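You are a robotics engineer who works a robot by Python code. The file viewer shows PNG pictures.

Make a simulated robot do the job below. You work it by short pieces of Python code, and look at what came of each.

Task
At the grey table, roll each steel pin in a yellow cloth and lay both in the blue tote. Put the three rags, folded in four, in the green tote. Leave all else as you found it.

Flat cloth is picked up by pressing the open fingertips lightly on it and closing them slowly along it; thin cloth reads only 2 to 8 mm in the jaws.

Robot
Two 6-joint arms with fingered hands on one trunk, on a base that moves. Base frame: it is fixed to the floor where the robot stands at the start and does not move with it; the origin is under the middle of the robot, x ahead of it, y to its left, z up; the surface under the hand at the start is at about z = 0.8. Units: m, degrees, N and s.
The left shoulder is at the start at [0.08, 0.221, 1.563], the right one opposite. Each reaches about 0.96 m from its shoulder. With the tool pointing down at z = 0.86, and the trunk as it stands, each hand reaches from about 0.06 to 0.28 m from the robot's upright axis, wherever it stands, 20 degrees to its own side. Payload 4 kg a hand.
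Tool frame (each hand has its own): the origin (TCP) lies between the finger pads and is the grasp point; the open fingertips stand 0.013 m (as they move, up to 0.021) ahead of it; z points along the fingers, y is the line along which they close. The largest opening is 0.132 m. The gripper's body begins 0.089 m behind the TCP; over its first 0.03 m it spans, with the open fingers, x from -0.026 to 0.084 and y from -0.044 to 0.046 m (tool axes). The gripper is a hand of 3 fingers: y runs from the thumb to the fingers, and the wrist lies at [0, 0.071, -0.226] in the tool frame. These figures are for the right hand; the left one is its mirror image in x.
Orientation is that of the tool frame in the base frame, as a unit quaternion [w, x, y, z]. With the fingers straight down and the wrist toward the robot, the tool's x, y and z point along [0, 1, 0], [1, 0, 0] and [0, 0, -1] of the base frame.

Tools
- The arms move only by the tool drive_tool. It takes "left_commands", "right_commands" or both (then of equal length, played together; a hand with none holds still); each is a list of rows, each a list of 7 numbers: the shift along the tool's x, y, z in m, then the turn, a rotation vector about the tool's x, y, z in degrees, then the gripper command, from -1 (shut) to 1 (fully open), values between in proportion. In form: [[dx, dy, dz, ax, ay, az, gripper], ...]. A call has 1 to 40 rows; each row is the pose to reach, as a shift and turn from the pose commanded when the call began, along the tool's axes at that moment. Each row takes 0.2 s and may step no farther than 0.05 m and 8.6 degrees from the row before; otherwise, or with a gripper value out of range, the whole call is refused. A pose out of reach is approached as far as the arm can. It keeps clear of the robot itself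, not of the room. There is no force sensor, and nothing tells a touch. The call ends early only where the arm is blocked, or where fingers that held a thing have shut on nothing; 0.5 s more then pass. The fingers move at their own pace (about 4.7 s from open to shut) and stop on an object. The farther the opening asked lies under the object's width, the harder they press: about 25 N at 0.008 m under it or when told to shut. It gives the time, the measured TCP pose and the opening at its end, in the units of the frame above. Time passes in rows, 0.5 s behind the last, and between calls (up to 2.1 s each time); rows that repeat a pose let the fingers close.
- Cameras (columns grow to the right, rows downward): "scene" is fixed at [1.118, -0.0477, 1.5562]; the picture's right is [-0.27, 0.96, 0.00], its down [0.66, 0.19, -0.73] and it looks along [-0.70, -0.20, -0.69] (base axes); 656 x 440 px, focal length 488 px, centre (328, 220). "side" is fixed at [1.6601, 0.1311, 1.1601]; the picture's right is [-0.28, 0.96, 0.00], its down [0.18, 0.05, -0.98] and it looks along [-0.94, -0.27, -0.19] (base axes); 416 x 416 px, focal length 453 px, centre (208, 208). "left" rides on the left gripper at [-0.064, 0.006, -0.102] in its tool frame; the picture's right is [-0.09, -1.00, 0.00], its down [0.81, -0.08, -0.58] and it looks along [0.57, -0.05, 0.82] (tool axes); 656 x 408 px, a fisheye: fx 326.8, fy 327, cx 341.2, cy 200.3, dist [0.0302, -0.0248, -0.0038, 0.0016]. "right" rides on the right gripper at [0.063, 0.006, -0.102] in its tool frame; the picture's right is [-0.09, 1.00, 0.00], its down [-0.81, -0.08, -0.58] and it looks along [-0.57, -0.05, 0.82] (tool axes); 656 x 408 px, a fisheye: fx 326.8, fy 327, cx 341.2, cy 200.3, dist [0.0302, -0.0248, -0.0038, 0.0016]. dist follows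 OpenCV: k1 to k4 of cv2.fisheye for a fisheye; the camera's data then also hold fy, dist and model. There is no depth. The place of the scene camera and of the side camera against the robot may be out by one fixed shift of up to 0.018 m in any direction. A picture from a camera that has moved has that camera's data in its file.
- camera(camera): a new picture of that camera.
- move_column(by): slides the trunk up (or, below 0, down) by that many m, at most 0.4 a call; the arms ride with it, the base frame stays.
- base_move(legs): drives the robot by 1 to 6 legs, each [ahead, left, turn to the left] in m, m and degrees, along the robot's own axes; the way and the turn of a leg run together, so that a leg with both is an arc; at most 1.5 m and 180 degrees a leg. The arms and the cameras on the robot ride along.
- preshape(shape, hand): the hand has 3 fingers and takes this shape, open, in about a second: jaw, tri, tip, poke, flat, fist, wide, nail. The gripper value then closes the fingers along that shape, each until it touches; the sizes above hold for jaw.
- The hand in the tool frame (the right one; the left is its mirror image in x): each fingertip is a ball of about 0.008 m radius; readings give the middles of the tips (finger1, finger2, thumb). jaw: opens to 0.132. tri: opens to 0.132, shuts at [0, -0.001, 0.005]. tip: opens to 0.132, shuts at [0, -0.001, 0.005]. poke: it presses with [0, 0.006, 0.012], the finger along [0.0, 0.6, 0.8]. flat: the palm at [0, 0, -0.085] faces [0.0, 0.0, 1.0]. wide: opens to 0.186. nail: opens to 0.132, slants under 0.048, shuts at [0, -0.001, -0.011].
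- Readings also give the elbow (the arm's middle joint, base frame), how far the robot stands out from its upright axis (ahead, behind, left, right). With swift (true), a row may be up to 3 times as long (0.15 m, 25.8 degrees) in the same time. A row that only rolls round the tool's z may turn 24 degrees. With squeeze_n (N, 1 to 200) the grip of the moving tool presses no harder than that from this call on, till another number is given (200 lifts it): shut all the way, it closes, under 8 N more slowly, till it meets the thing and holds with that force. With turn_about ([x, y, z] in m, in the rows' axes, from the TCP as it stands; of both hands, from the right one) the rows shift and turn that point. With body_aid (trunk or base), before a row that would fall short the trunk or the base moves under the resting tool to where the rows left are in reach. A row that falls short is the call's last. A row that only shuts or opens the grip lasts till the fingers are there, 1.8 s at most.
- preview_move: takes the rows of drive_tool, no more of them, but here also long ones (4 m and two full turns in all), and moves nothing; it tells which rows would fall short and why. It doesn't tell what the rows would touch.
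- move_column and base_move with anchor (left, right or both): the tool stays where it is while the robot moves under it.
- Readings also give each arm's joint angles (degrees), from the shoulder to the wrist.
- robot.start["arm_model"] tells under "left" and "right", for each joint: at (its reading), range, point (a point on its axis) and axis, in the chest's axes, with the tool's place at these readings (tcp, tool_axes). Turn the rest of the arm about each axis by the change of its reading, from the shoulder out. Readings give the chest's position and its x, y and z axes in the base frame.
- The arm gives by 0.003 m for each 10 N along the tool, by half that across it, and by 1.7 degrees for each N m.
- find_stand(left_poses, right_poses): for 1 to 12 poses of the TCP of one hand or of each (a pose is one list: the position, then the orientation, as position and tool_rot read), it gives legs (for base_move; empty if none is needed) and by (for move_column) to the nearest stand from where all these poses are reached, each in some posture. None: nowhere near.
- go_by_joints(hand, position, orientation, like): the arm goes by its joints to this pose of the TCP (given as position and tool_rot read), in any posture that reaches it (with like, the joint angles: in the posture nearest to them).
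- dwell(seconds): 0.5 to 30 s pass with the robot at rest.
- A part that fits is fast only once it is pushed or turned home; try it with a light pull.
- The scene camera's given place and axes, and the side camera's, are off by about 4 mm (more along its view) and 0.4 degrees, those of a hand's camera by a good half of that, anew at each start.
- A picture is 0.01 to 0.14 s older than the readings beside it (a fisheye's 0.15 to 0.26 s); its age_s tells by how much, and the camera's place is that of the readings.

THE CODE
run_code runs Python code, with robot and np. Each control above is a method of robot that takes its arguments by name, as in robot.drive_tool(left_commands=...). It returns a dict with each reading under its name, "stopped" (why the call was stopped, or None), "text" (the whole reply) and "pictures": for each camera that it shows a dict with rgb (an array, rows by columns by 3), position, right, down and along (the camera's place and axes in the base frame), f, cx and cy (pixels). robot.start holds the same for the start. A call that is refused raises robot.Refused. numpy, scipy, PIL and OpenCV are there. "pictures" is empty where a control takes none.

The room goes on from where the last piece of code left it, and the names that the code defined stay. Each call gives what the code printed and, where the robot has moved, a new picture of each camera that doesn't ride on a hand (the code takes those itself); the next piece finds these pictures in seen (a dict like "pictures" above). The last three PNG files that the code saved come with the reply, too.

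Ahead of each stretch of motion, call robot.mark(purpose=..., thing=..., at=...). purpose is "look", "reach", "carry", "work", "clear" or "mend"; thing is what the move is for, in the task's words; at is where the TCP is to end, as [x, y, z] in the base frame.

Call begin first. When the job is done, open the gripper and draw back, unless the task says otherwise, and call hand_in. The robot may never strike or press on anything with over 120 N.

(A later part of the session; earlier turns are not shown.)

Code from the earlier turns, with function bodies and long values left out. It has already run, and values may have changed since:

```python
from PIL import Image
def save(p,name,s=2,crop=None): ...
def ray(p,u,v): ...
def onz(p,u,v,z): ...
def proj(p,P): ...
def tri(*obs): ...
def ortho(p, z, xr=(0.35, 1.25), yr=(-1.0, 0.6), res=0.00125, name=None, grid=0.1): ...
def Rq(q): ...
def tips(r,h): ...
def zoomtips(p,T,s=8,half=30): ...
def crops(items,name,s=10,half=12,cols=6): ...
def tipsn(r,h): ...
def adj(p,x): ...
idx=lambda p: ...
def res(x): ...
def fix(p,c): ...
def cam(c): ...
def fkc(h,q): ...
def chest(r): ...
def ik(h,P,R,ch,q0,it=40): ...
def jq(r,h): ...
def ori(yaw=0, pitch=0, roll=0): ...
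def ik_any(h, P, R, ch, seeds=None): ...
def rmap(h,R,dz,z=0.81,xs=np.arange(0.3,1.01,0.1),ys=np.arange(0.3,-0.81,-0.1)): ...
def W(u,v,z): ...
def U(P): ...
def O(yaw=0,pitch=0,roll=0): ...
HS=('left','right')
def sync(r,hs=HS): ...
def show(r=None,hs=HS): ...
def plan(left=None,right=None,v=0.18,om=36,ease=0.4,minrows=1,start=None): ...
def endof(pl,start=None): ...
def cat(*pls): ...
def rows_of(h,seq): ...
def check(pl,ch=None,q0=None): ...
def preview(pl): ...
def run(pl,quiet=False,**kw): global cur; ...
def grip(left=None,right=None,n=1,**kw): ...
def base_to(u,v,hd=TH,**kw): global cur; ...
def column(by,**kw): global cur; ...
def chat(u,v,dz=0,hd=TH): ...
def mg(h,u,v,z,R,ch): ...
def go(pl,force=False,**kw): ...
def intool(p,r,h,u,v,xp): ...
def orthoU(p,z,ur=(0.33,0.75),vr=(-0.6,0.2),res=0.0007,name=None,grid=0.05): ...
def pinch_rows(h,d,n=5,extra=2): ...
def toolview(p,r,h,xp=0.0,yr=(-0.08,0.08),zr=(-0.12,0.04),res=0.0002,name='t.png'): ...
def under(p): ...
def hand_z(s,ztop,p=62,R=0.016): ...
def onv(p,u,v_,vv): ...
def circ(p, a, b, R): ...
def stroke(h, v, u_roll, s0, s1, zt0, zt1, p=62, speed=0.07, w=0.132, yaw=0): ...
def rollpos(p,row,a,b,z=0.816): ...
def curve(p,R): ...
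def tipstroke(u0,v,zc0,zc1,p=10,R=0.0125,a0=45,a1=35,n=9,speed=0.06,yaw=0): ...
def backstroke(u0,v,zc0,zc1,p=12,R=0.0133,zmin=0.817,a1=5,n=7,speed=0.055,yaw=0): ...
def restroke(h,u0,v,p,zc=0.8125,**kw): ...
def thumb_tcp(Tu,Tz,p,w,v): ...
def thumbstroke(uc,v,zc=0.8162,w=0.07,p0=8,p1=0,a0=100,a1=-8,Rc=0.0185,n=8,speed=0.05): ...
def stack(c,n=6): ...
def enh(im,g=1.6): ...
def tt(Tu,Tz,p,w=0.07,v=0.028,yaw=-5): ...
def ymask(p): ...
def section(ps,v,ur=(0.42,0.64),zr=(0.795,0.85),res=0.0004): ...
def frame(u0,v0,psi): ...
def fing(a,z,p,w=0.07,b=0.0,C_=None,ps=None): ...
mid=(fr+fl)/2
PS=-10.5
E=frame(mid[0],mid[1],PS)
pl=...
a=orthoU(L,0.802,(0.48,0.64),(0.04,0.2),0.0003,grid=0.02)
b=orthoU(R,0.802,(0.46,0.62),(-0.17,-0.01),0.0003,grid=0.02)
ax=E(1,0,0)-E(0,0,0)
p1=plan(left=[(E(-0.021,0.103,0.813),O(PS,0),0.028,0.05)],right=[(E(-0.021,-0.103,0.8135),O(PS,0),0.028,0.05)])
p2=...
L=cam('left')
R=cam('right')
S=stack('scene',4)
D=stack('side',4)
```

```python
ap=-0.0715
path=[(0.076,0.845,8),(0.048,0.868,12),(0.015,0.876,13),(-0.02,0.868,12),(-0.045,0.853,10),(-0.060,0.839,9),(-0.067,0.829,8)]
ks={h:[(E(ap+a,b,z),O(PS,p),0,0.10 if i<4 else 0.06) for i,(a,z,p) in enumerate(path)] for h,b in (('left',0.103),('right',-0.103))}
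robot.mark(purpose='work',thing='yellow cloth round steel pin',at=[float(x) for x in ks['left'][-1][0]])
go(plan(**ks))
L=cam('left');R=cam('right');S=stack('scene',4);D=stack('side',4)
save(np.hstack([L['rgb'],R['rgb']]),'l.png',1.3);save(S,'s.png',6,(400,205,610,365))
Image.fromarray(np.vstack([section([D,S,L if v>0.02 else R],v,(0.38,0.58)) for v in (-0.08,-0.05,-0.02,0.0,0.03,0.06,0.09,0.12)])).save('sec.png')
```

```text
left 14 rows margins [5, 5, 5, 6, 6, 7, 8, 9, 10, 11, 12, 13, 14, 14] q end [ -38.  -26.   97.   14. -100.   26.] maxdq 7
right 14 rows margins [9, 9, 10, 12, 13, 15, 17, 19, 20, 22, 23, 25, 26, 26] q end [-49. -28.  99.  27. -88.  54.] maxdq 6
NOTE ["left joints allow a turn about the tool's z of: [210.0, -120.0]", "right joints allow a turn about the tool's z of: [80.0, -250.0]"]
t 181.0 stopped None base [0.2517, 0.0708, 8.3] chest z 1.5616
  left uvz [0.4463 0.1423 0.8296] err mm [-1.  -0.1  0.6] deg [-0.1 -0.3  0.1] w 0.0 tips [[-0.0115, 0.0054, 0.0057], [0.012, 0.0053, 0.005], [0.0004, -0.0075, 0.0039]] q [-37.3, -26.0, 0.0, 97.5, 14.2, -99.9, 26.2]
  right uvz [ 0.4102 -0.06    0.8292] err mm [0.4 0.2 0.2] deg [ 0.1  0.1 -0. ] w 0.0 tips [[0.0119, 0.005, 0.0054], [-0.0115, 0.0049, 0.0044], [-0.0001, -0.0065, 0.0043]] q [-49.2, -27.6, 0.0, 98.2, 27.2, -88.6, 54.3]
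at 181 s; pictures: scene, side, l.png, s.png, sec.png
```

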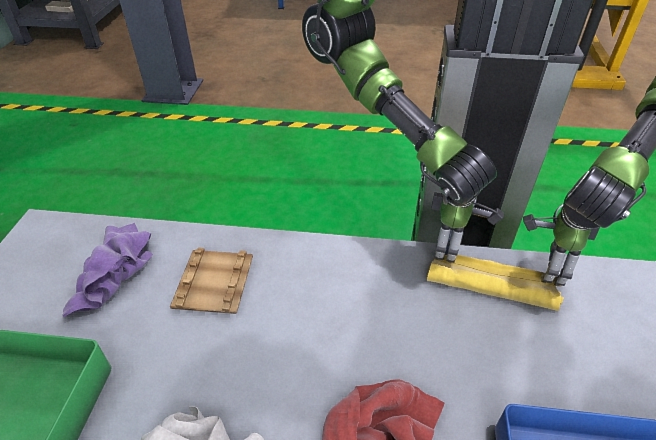

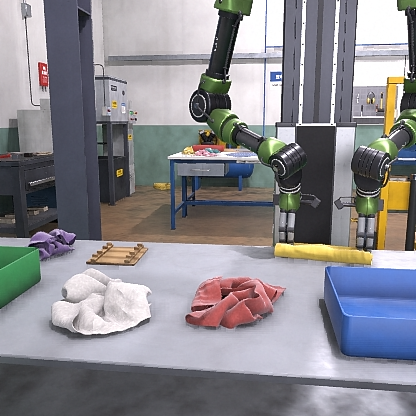

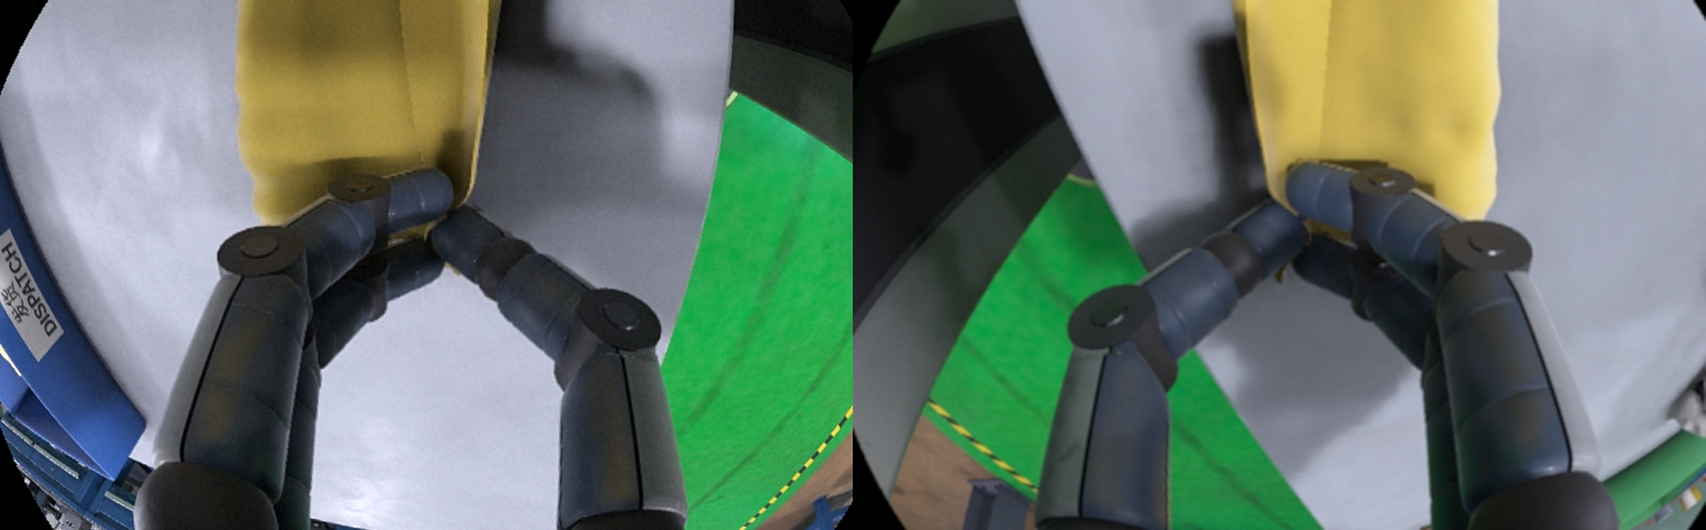

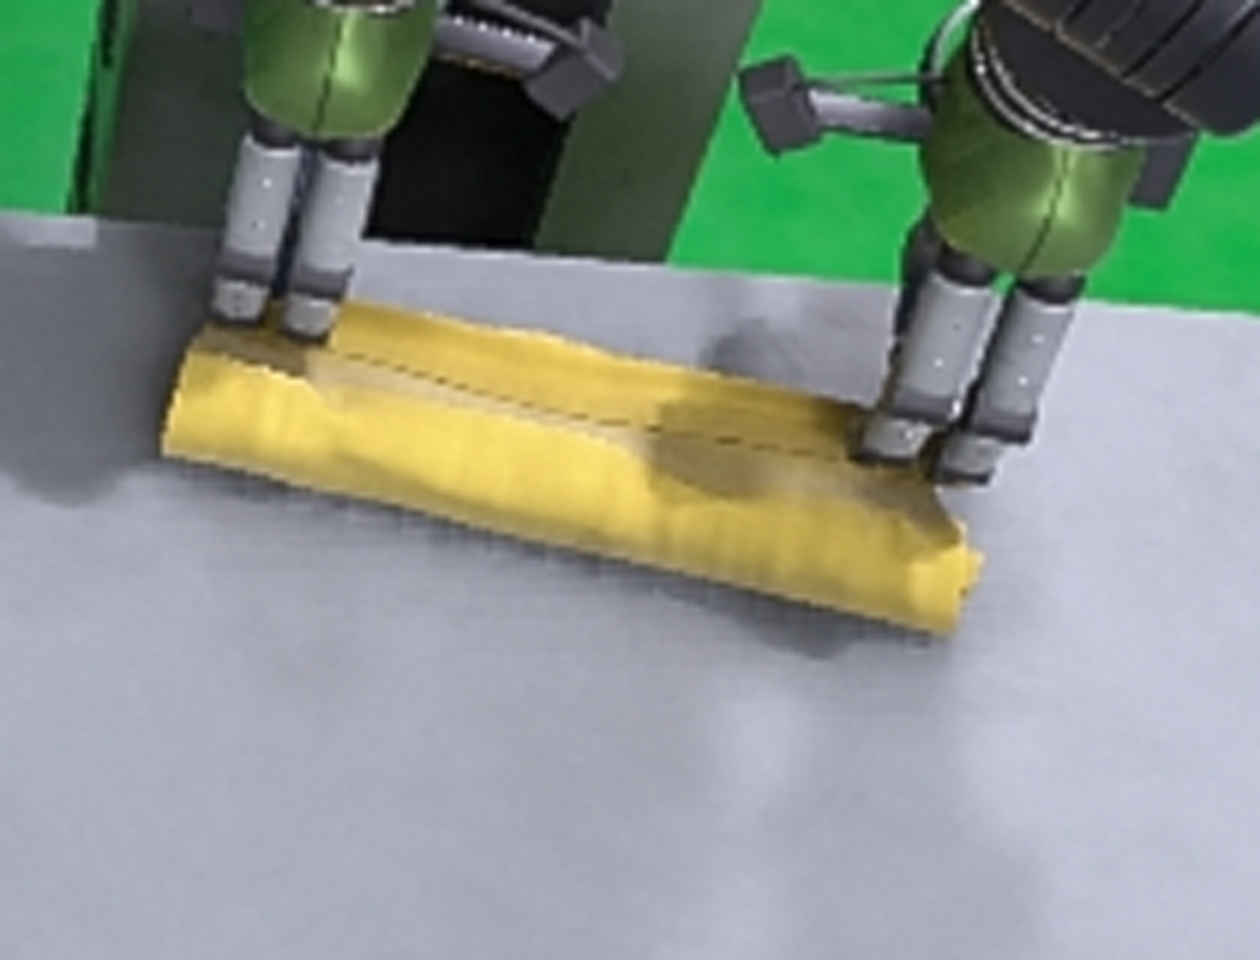

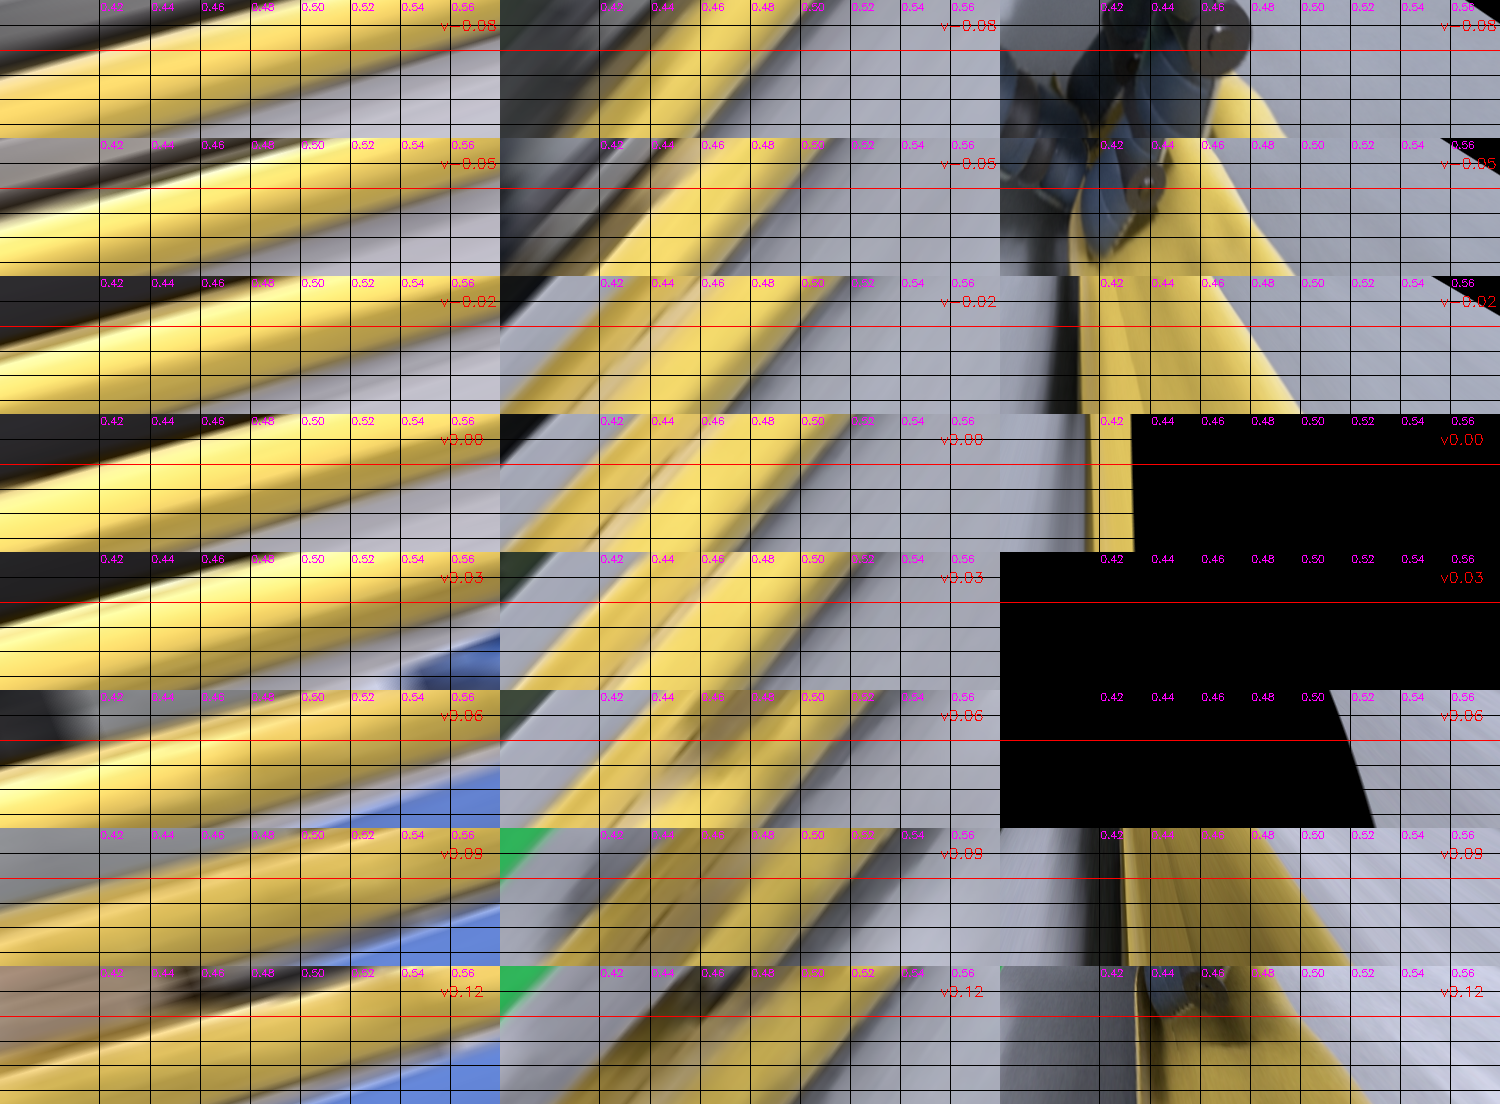

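```python
robot.mark(purpose='work',thing='yellow cloth round steel pin',at=[float(x) for x in E(ap-0.082,0.103,0.819)])
p1=plan(**{h:[(E(ap-0.082,b,0.819),O(PS,4),0,0.05)] for h,b in (('left',0.103),('right',-0.103))})
go(p1,quiet=True)
robot.mark(purpose='clear',thing='yellow cloth',at=[float(x) for x in E(ap-0.04,0.0,0.875)])
kl=[(E(ap-0.098,0.103,0.8185),O(PS,0),0.03,0.025),(E(ap-0.122,0.103,0.821),O(PS,0),0.03,0.05),(E(ap-0.128,0.10,0.852),O(PS,2),0.03,0.10),(E(ap-0.09,0.06,0.872),O(PS,6),0.06,0.14),(E(ap-0.04,0.005,0.868),O(PS,5),0.06,0.14)]
kr=[(E(ap-0.098,-0.103,0.8185),O(PS,0),0.03,0.025),(E(ap-0.122,-0.103,0.821),O(PS,0),0.03,0.05),(E(ap-0.128,-0.106,0.852),O(PS,2),0.03,0.10),(W(0.40,-0.13,0.885),O(-6,10),0.03,0.2),(W(0.47,-0.22,0.91),O(0,20),0.03,0.2)]
go(plan(left=kl,right=kr))
L=cam('left');R=cam('right');S=stack('scene',4);D=stack('side',4)
save(L,'l.png',2);save(S,'s.png',6,(400,205,610,365))
Image.fromarray(np.vstack([section([D,S,L],v,(0.38,0.58)) for v in (-0.07,-0.05,-0.02,0.0,0.03,0.06,0.09,0.12)])).save('sec.png')
```

```text
left 4 rows margins [14, 13, 13, 12] q end [ -37.  -25.   94.   16. -102.   26.] maxdq 1
right 4 rows margins [26, 26, 25, 25] q end [-49. -27.  95.  30. -89.  53.] maxdq 1
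NOTE ["left joints allow a turn about the tool's z of: [210.0, -120.0]", "right joints allow a turn about the tool's z of: [80.0, -250.0]"]
left 15 rows margins [12, 11, 10, 10, 10, 11, 12, 10, 10, 10, 9, 8, 7, 7, 7] q end [ -52.  -15.   96.   24. -107.   44.] maxdq 6
right 15 rows margins [25, 24, 24, 23, 24, 26, 28, 28, 27, 21, 16, 14, 14, 15, 15] q end [ 12. -39. 118.  -4. -99. -12.] maxdq 17
NOTE ["left joints allow a turn about the tool's z of: [20.0, -110.0]", "right joints allow a turn about the tool's z of: [0.0, -150.0]"]
t 186.5 stopped None base [0.2517, 0.0708, 8.3] chest z 1.5616
  left uvz [0.4558 0.0414 0.8682] err mm [-0.2  0.3  0.2] deg [-0.1 -0.2 -0.1] w 0.0594 tips [[-0.0115, 0.0368, 0.0054], [0.012, 0.0386, 0.0052], [-0.0007, -0.0384, 0.0037]] q [-51.9, -15.2, 0.0, 96.3, 23.4, -107.1, 43.3]
  right uvz [ 0.4711 -0.2206  0.9092] err mm [ 1.1 -0.6 -0.8] deg [ 0.1  0.4 -0.1] w 0.0292 tips [[0.012, 0.0221, 0.005], [-0.0122, 0.0237, 0.0048], [0.0, -0.0236, 0.0041]] q [11.2, -38.2, 0.0, 118.0, -4.0, -99.8, -11.5]
at 186 s; pictures: scene, side, l.png, s.png, sec.png
```

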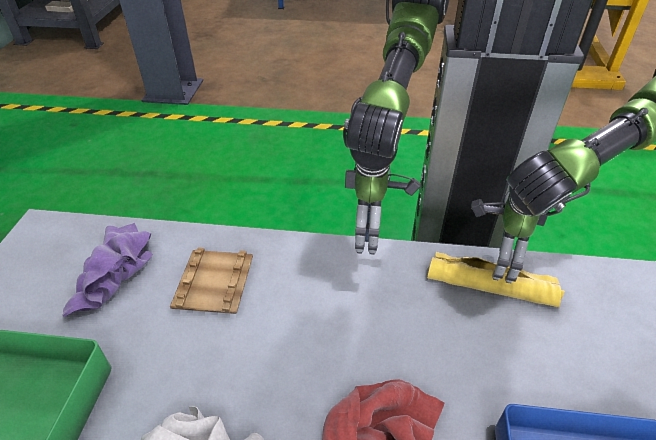

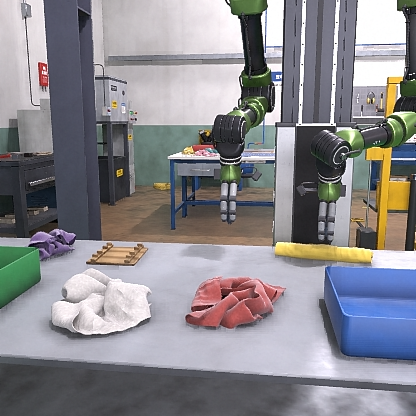

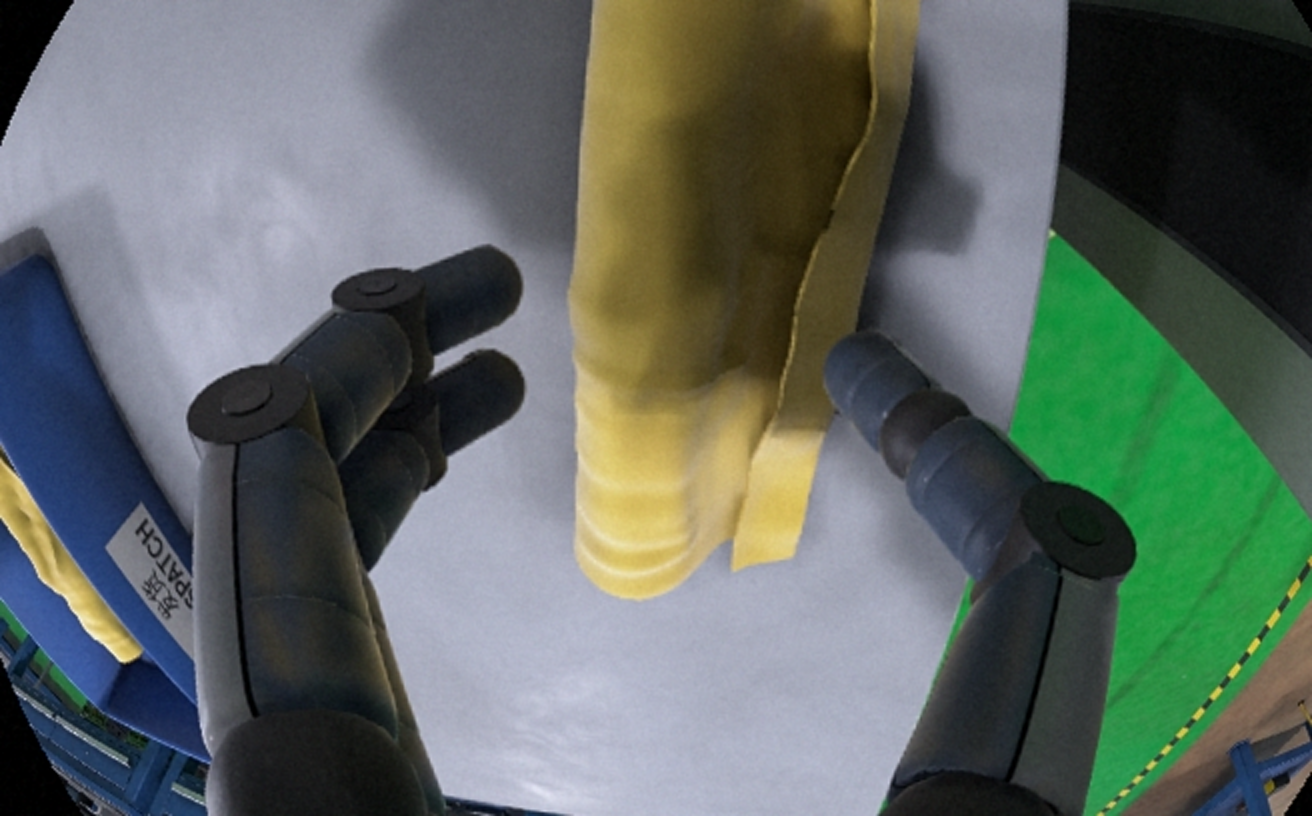

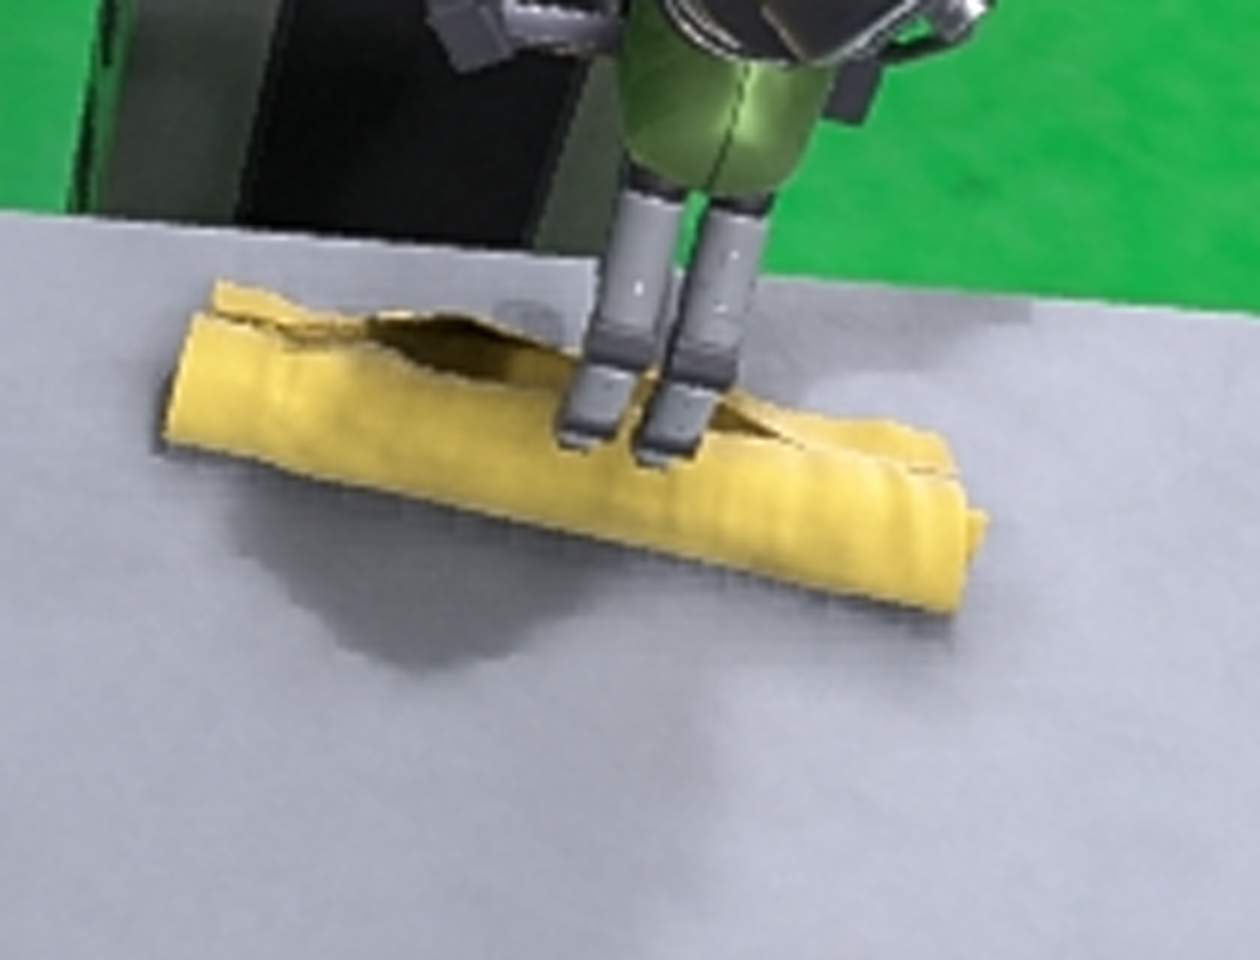

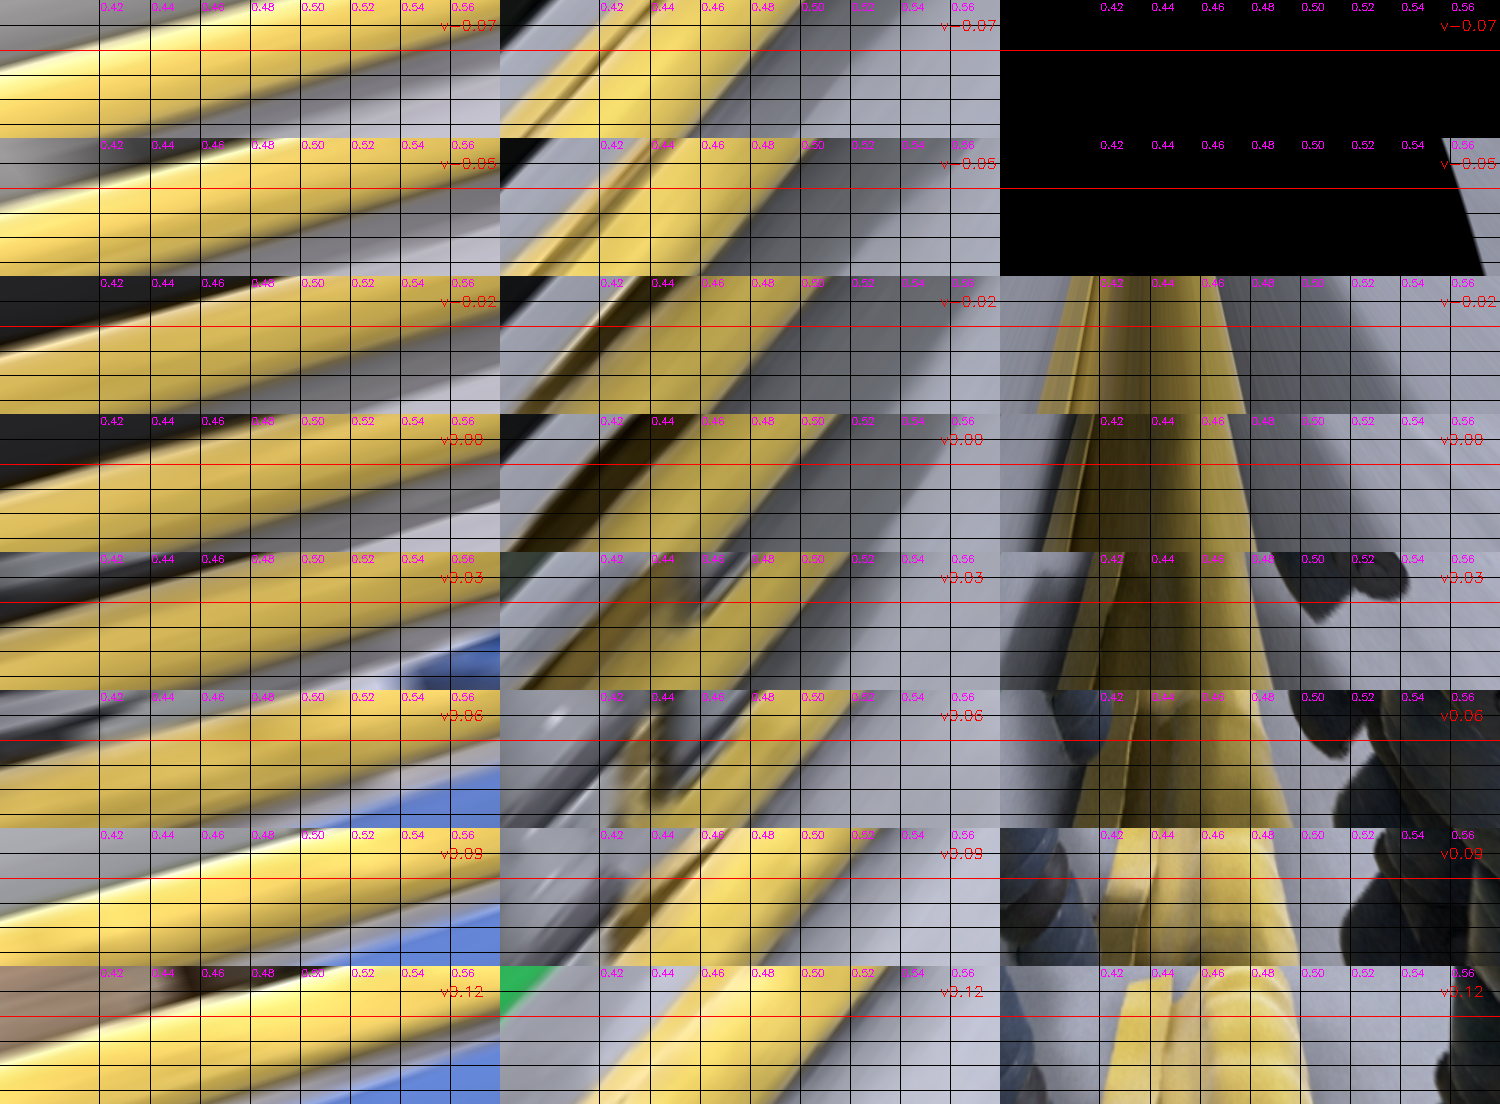

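```python
def thumbat(Cf,ps,a,z,p,w=0.07,b=0.0):
    R_=O(ps,p);return Cf(a,b,z)-R_@np.array([0,-(w/2+0.009),0.004]),R_
def stroke(Cf,ps,ac,zc=0.8162,w=0.07,p0=8,p1=2,a0=95,a1=-5,Rc=0.020,n=7,speed=0.05):
    keys=[]
    for f in np.linspace(0,1,n):
        a=a0+(a1-a0)*f;al=np.radians(a);c=ac+0.0223*np.radians(a0-a);p=p0+(p1-p0)*f
        keys.append((*thumbat(Cf,ps,c-Rc*np.sin(al),zc+Rc*np.cos(al),p,w),w,speed))
    return keys,ac+0.0223*np.radians(a0-a1)
PS=-10;C=frame(0.464,0.031,PS)
ks,c1=stroke(C,PS,0.0)
kl=[(*thumbat(C,PS,-0.036,0.842,8),0.07,0.08),(*thumbat(C,PS,-0.031,0.819,8),0.07,0.05)]+ks+[(*thumbat(C,PS,c1-0.004,0.858,5),0.07,0.06)]
robot.mark(purpose='work',thing='steel pin in yellow cloth',at=[float(x) for x in ks[-1][0]])
go(plan(left=kl))
def look2(vs=(-0.07,-0.05,-0.02,0.0,0.03,0.06,0.09,0.12),ur=(0.42,0.62),crop=(400,225,610,385)):
    global L,S,D
    L=cam('left');S=stack('scene',4);D=stack('side',4)
    save(L,'l.png',2);save(S,'s.png',6,crop)
    Image.fromarray(np.vstack([section([D,S,L],v,ur) for v in vs])).save('sec.png')
look2()
```

```text
left 16 rows margins [8, 10, 12, 14, 15, 15, 13, 11, 9, 8, 7, 6, 6, 5, 4, 4] q end [ -43.   -4.   85.   20. -111.   36.] maxdq 4
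NOTE ["left joints allow a turn about the tool's z of: [20.0, -130.0]"]
t 190.1 stopped None base [0.2517, 0.0708, 8.3] chest z 1.5616
  left uvz [0.5417 0.0166 0.8661] err mm [ 0.5 -0.8  0.3] deg [-0.1  0.2 -0.2] w 0.0698 tips [[-0.0125, 0.0434, 0.006], [0.0118, 0.0437, 0.0052], [0.0009, -0.0437, 0.0039]] q [-43.0, -3.6, 0.0, 85.1, 19.7, -110.7, 35.3]
at 190 s; pictures: scene, side, l.png, s.png, sec.png
```

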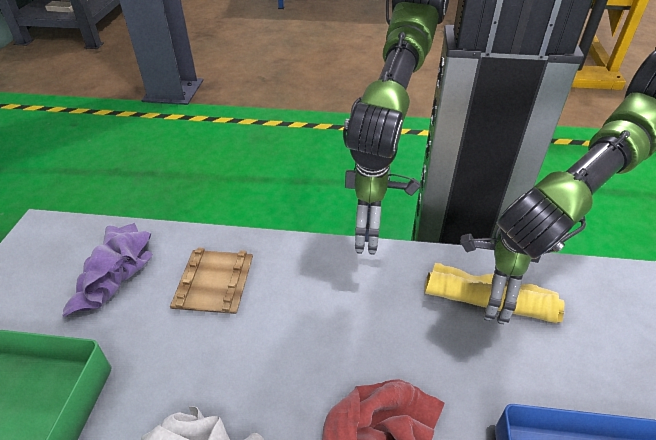

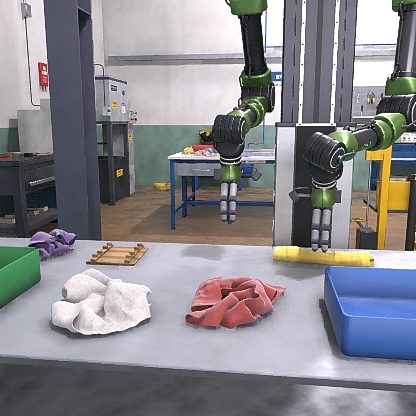

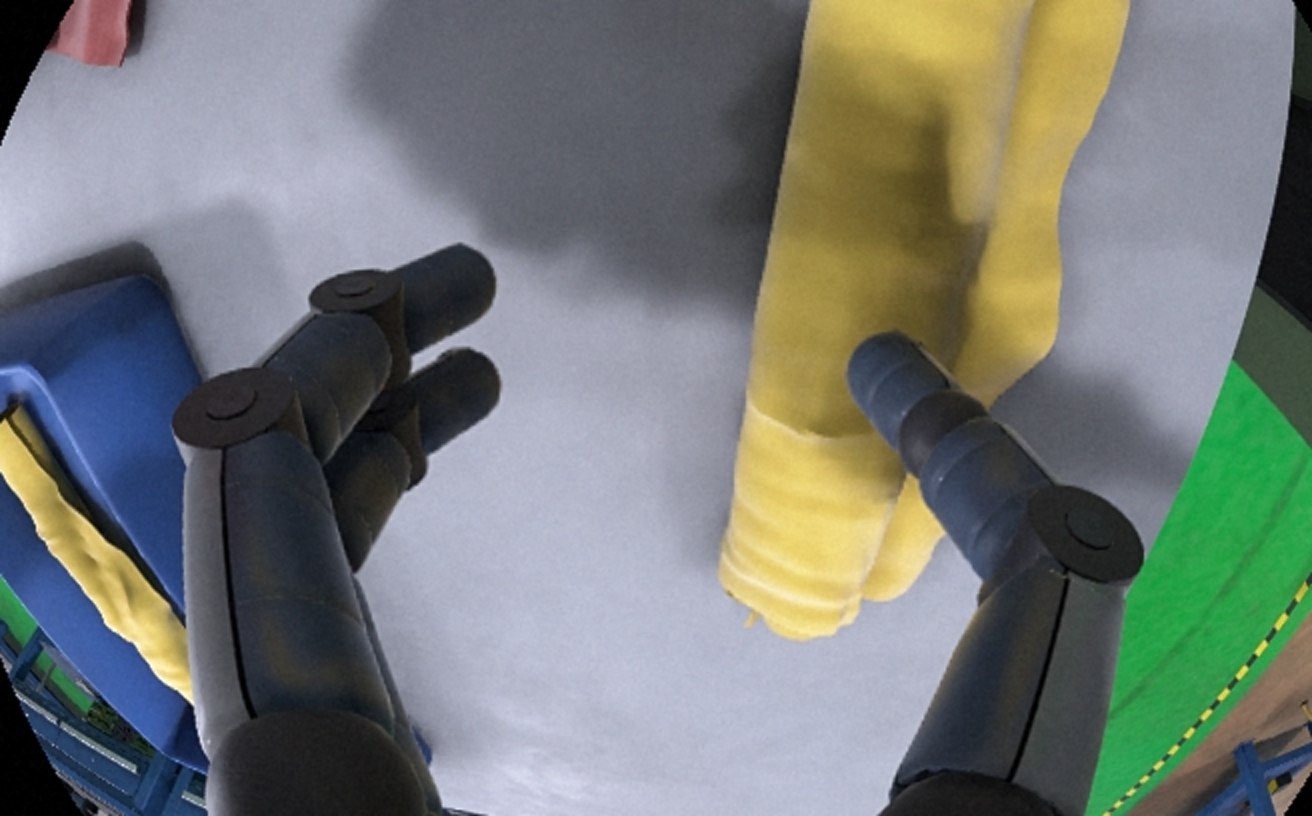

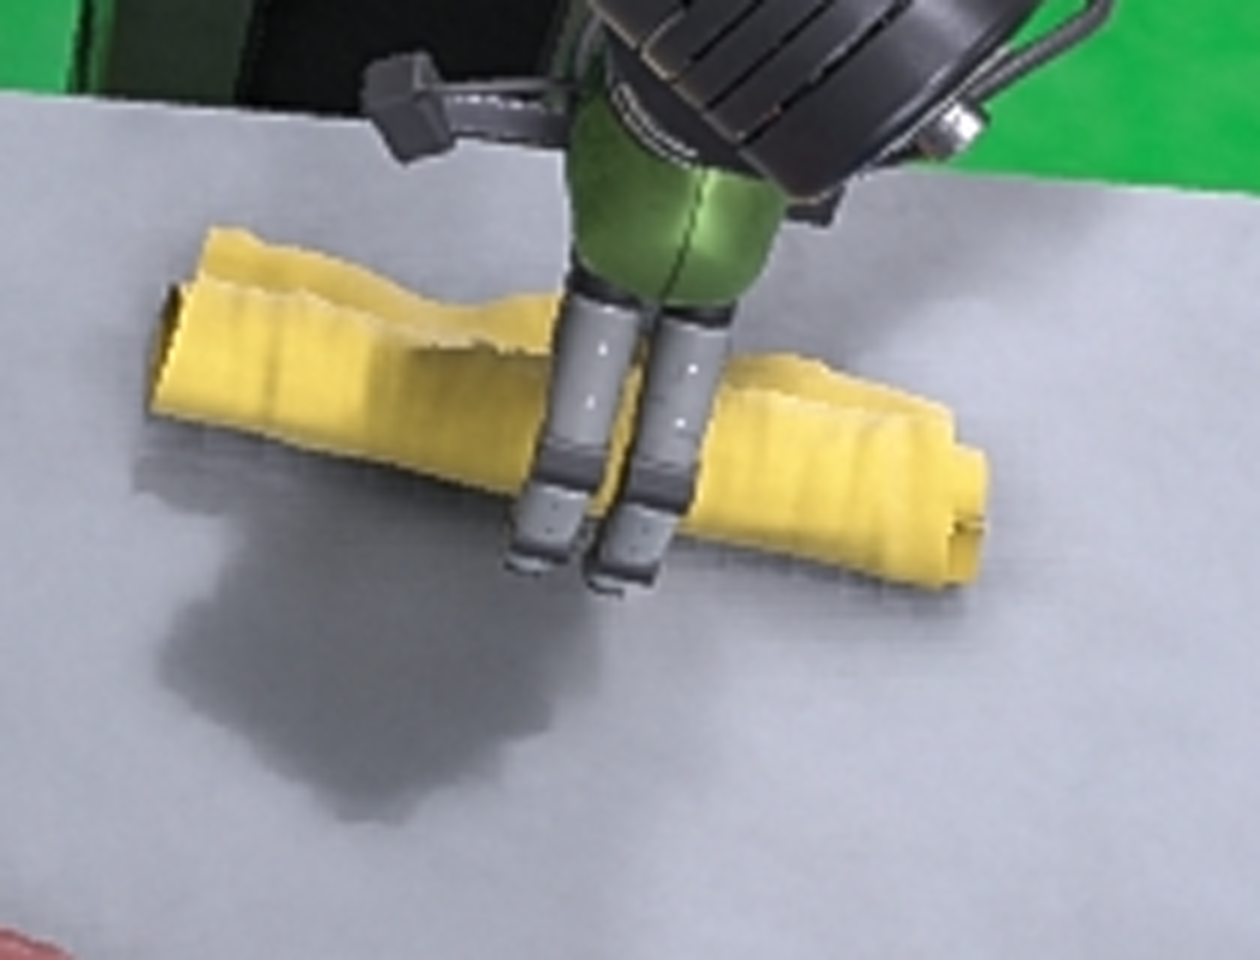

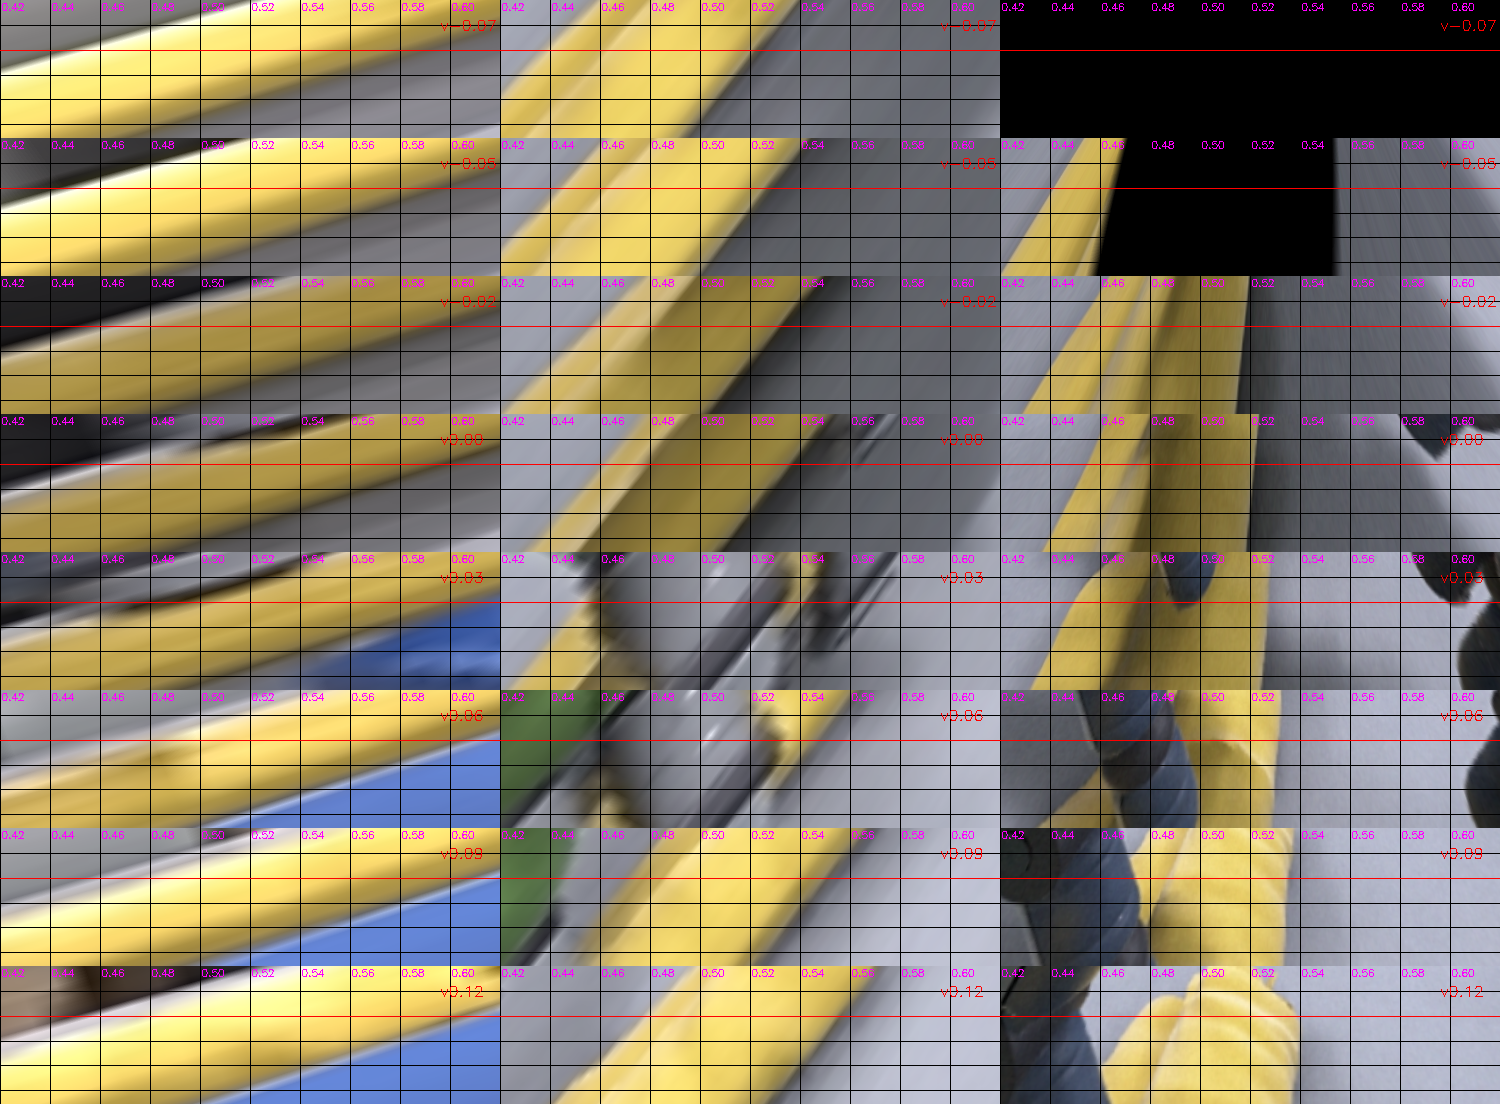

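```python
PS=-9;C=frame(0.505,0.027,PS)
ks,c1=stroke(C,PS,0.0,p0=8,p1=3,a1=-12,zc=0.8168)
kl=[(*thumbat(C,PS,-0.030,0.848,8),0.07,0.10),(*thumbat(C,PS,-0.033,0.8175,8),0.07,0.06)]+ks+[(*thumbat(C,PS,c1-0.002,0.858,7),0.07,0.06)]
robot.mark(purpose='work',thing='steel pin in yellow cloth',at=[float(x) for x in ks[-1][0]])
go(plan(left=kl))
look2(ur=(0.44,0.64))
```

```text
left 17 rows margins [4, 7, 9, 12, 13, 13, 12, 10, 9, 8, 7, 6, 6, 6, 6, 5, 4] q end [ -39.    1.   81.   17. -110.   33.] maxdq 4
NOTE ["left joints allow a turn about the tool's z of: [210.0, -130.0]"]
t 194.0 stopped None base [0.2517, 0.0708, 8.3] chest z 1.5616
  left uvz [0.5868 0.0135 0.8679] err mm [-0.  -0.6  0.6] deg [-0.   0.1 -0.1] w 0.0695 tips [[-0.0125, 0.0434, 0.006], [0.0118, 0.0437, 0.0052], [0.0009, -0.0437, 0.0039]] q [-39.3, 0.7, 0.0, 81.0, 17.2, -110.2, 32.4]
at 195 s; pictures: scene, side, l.png, s.png, sec.png
```

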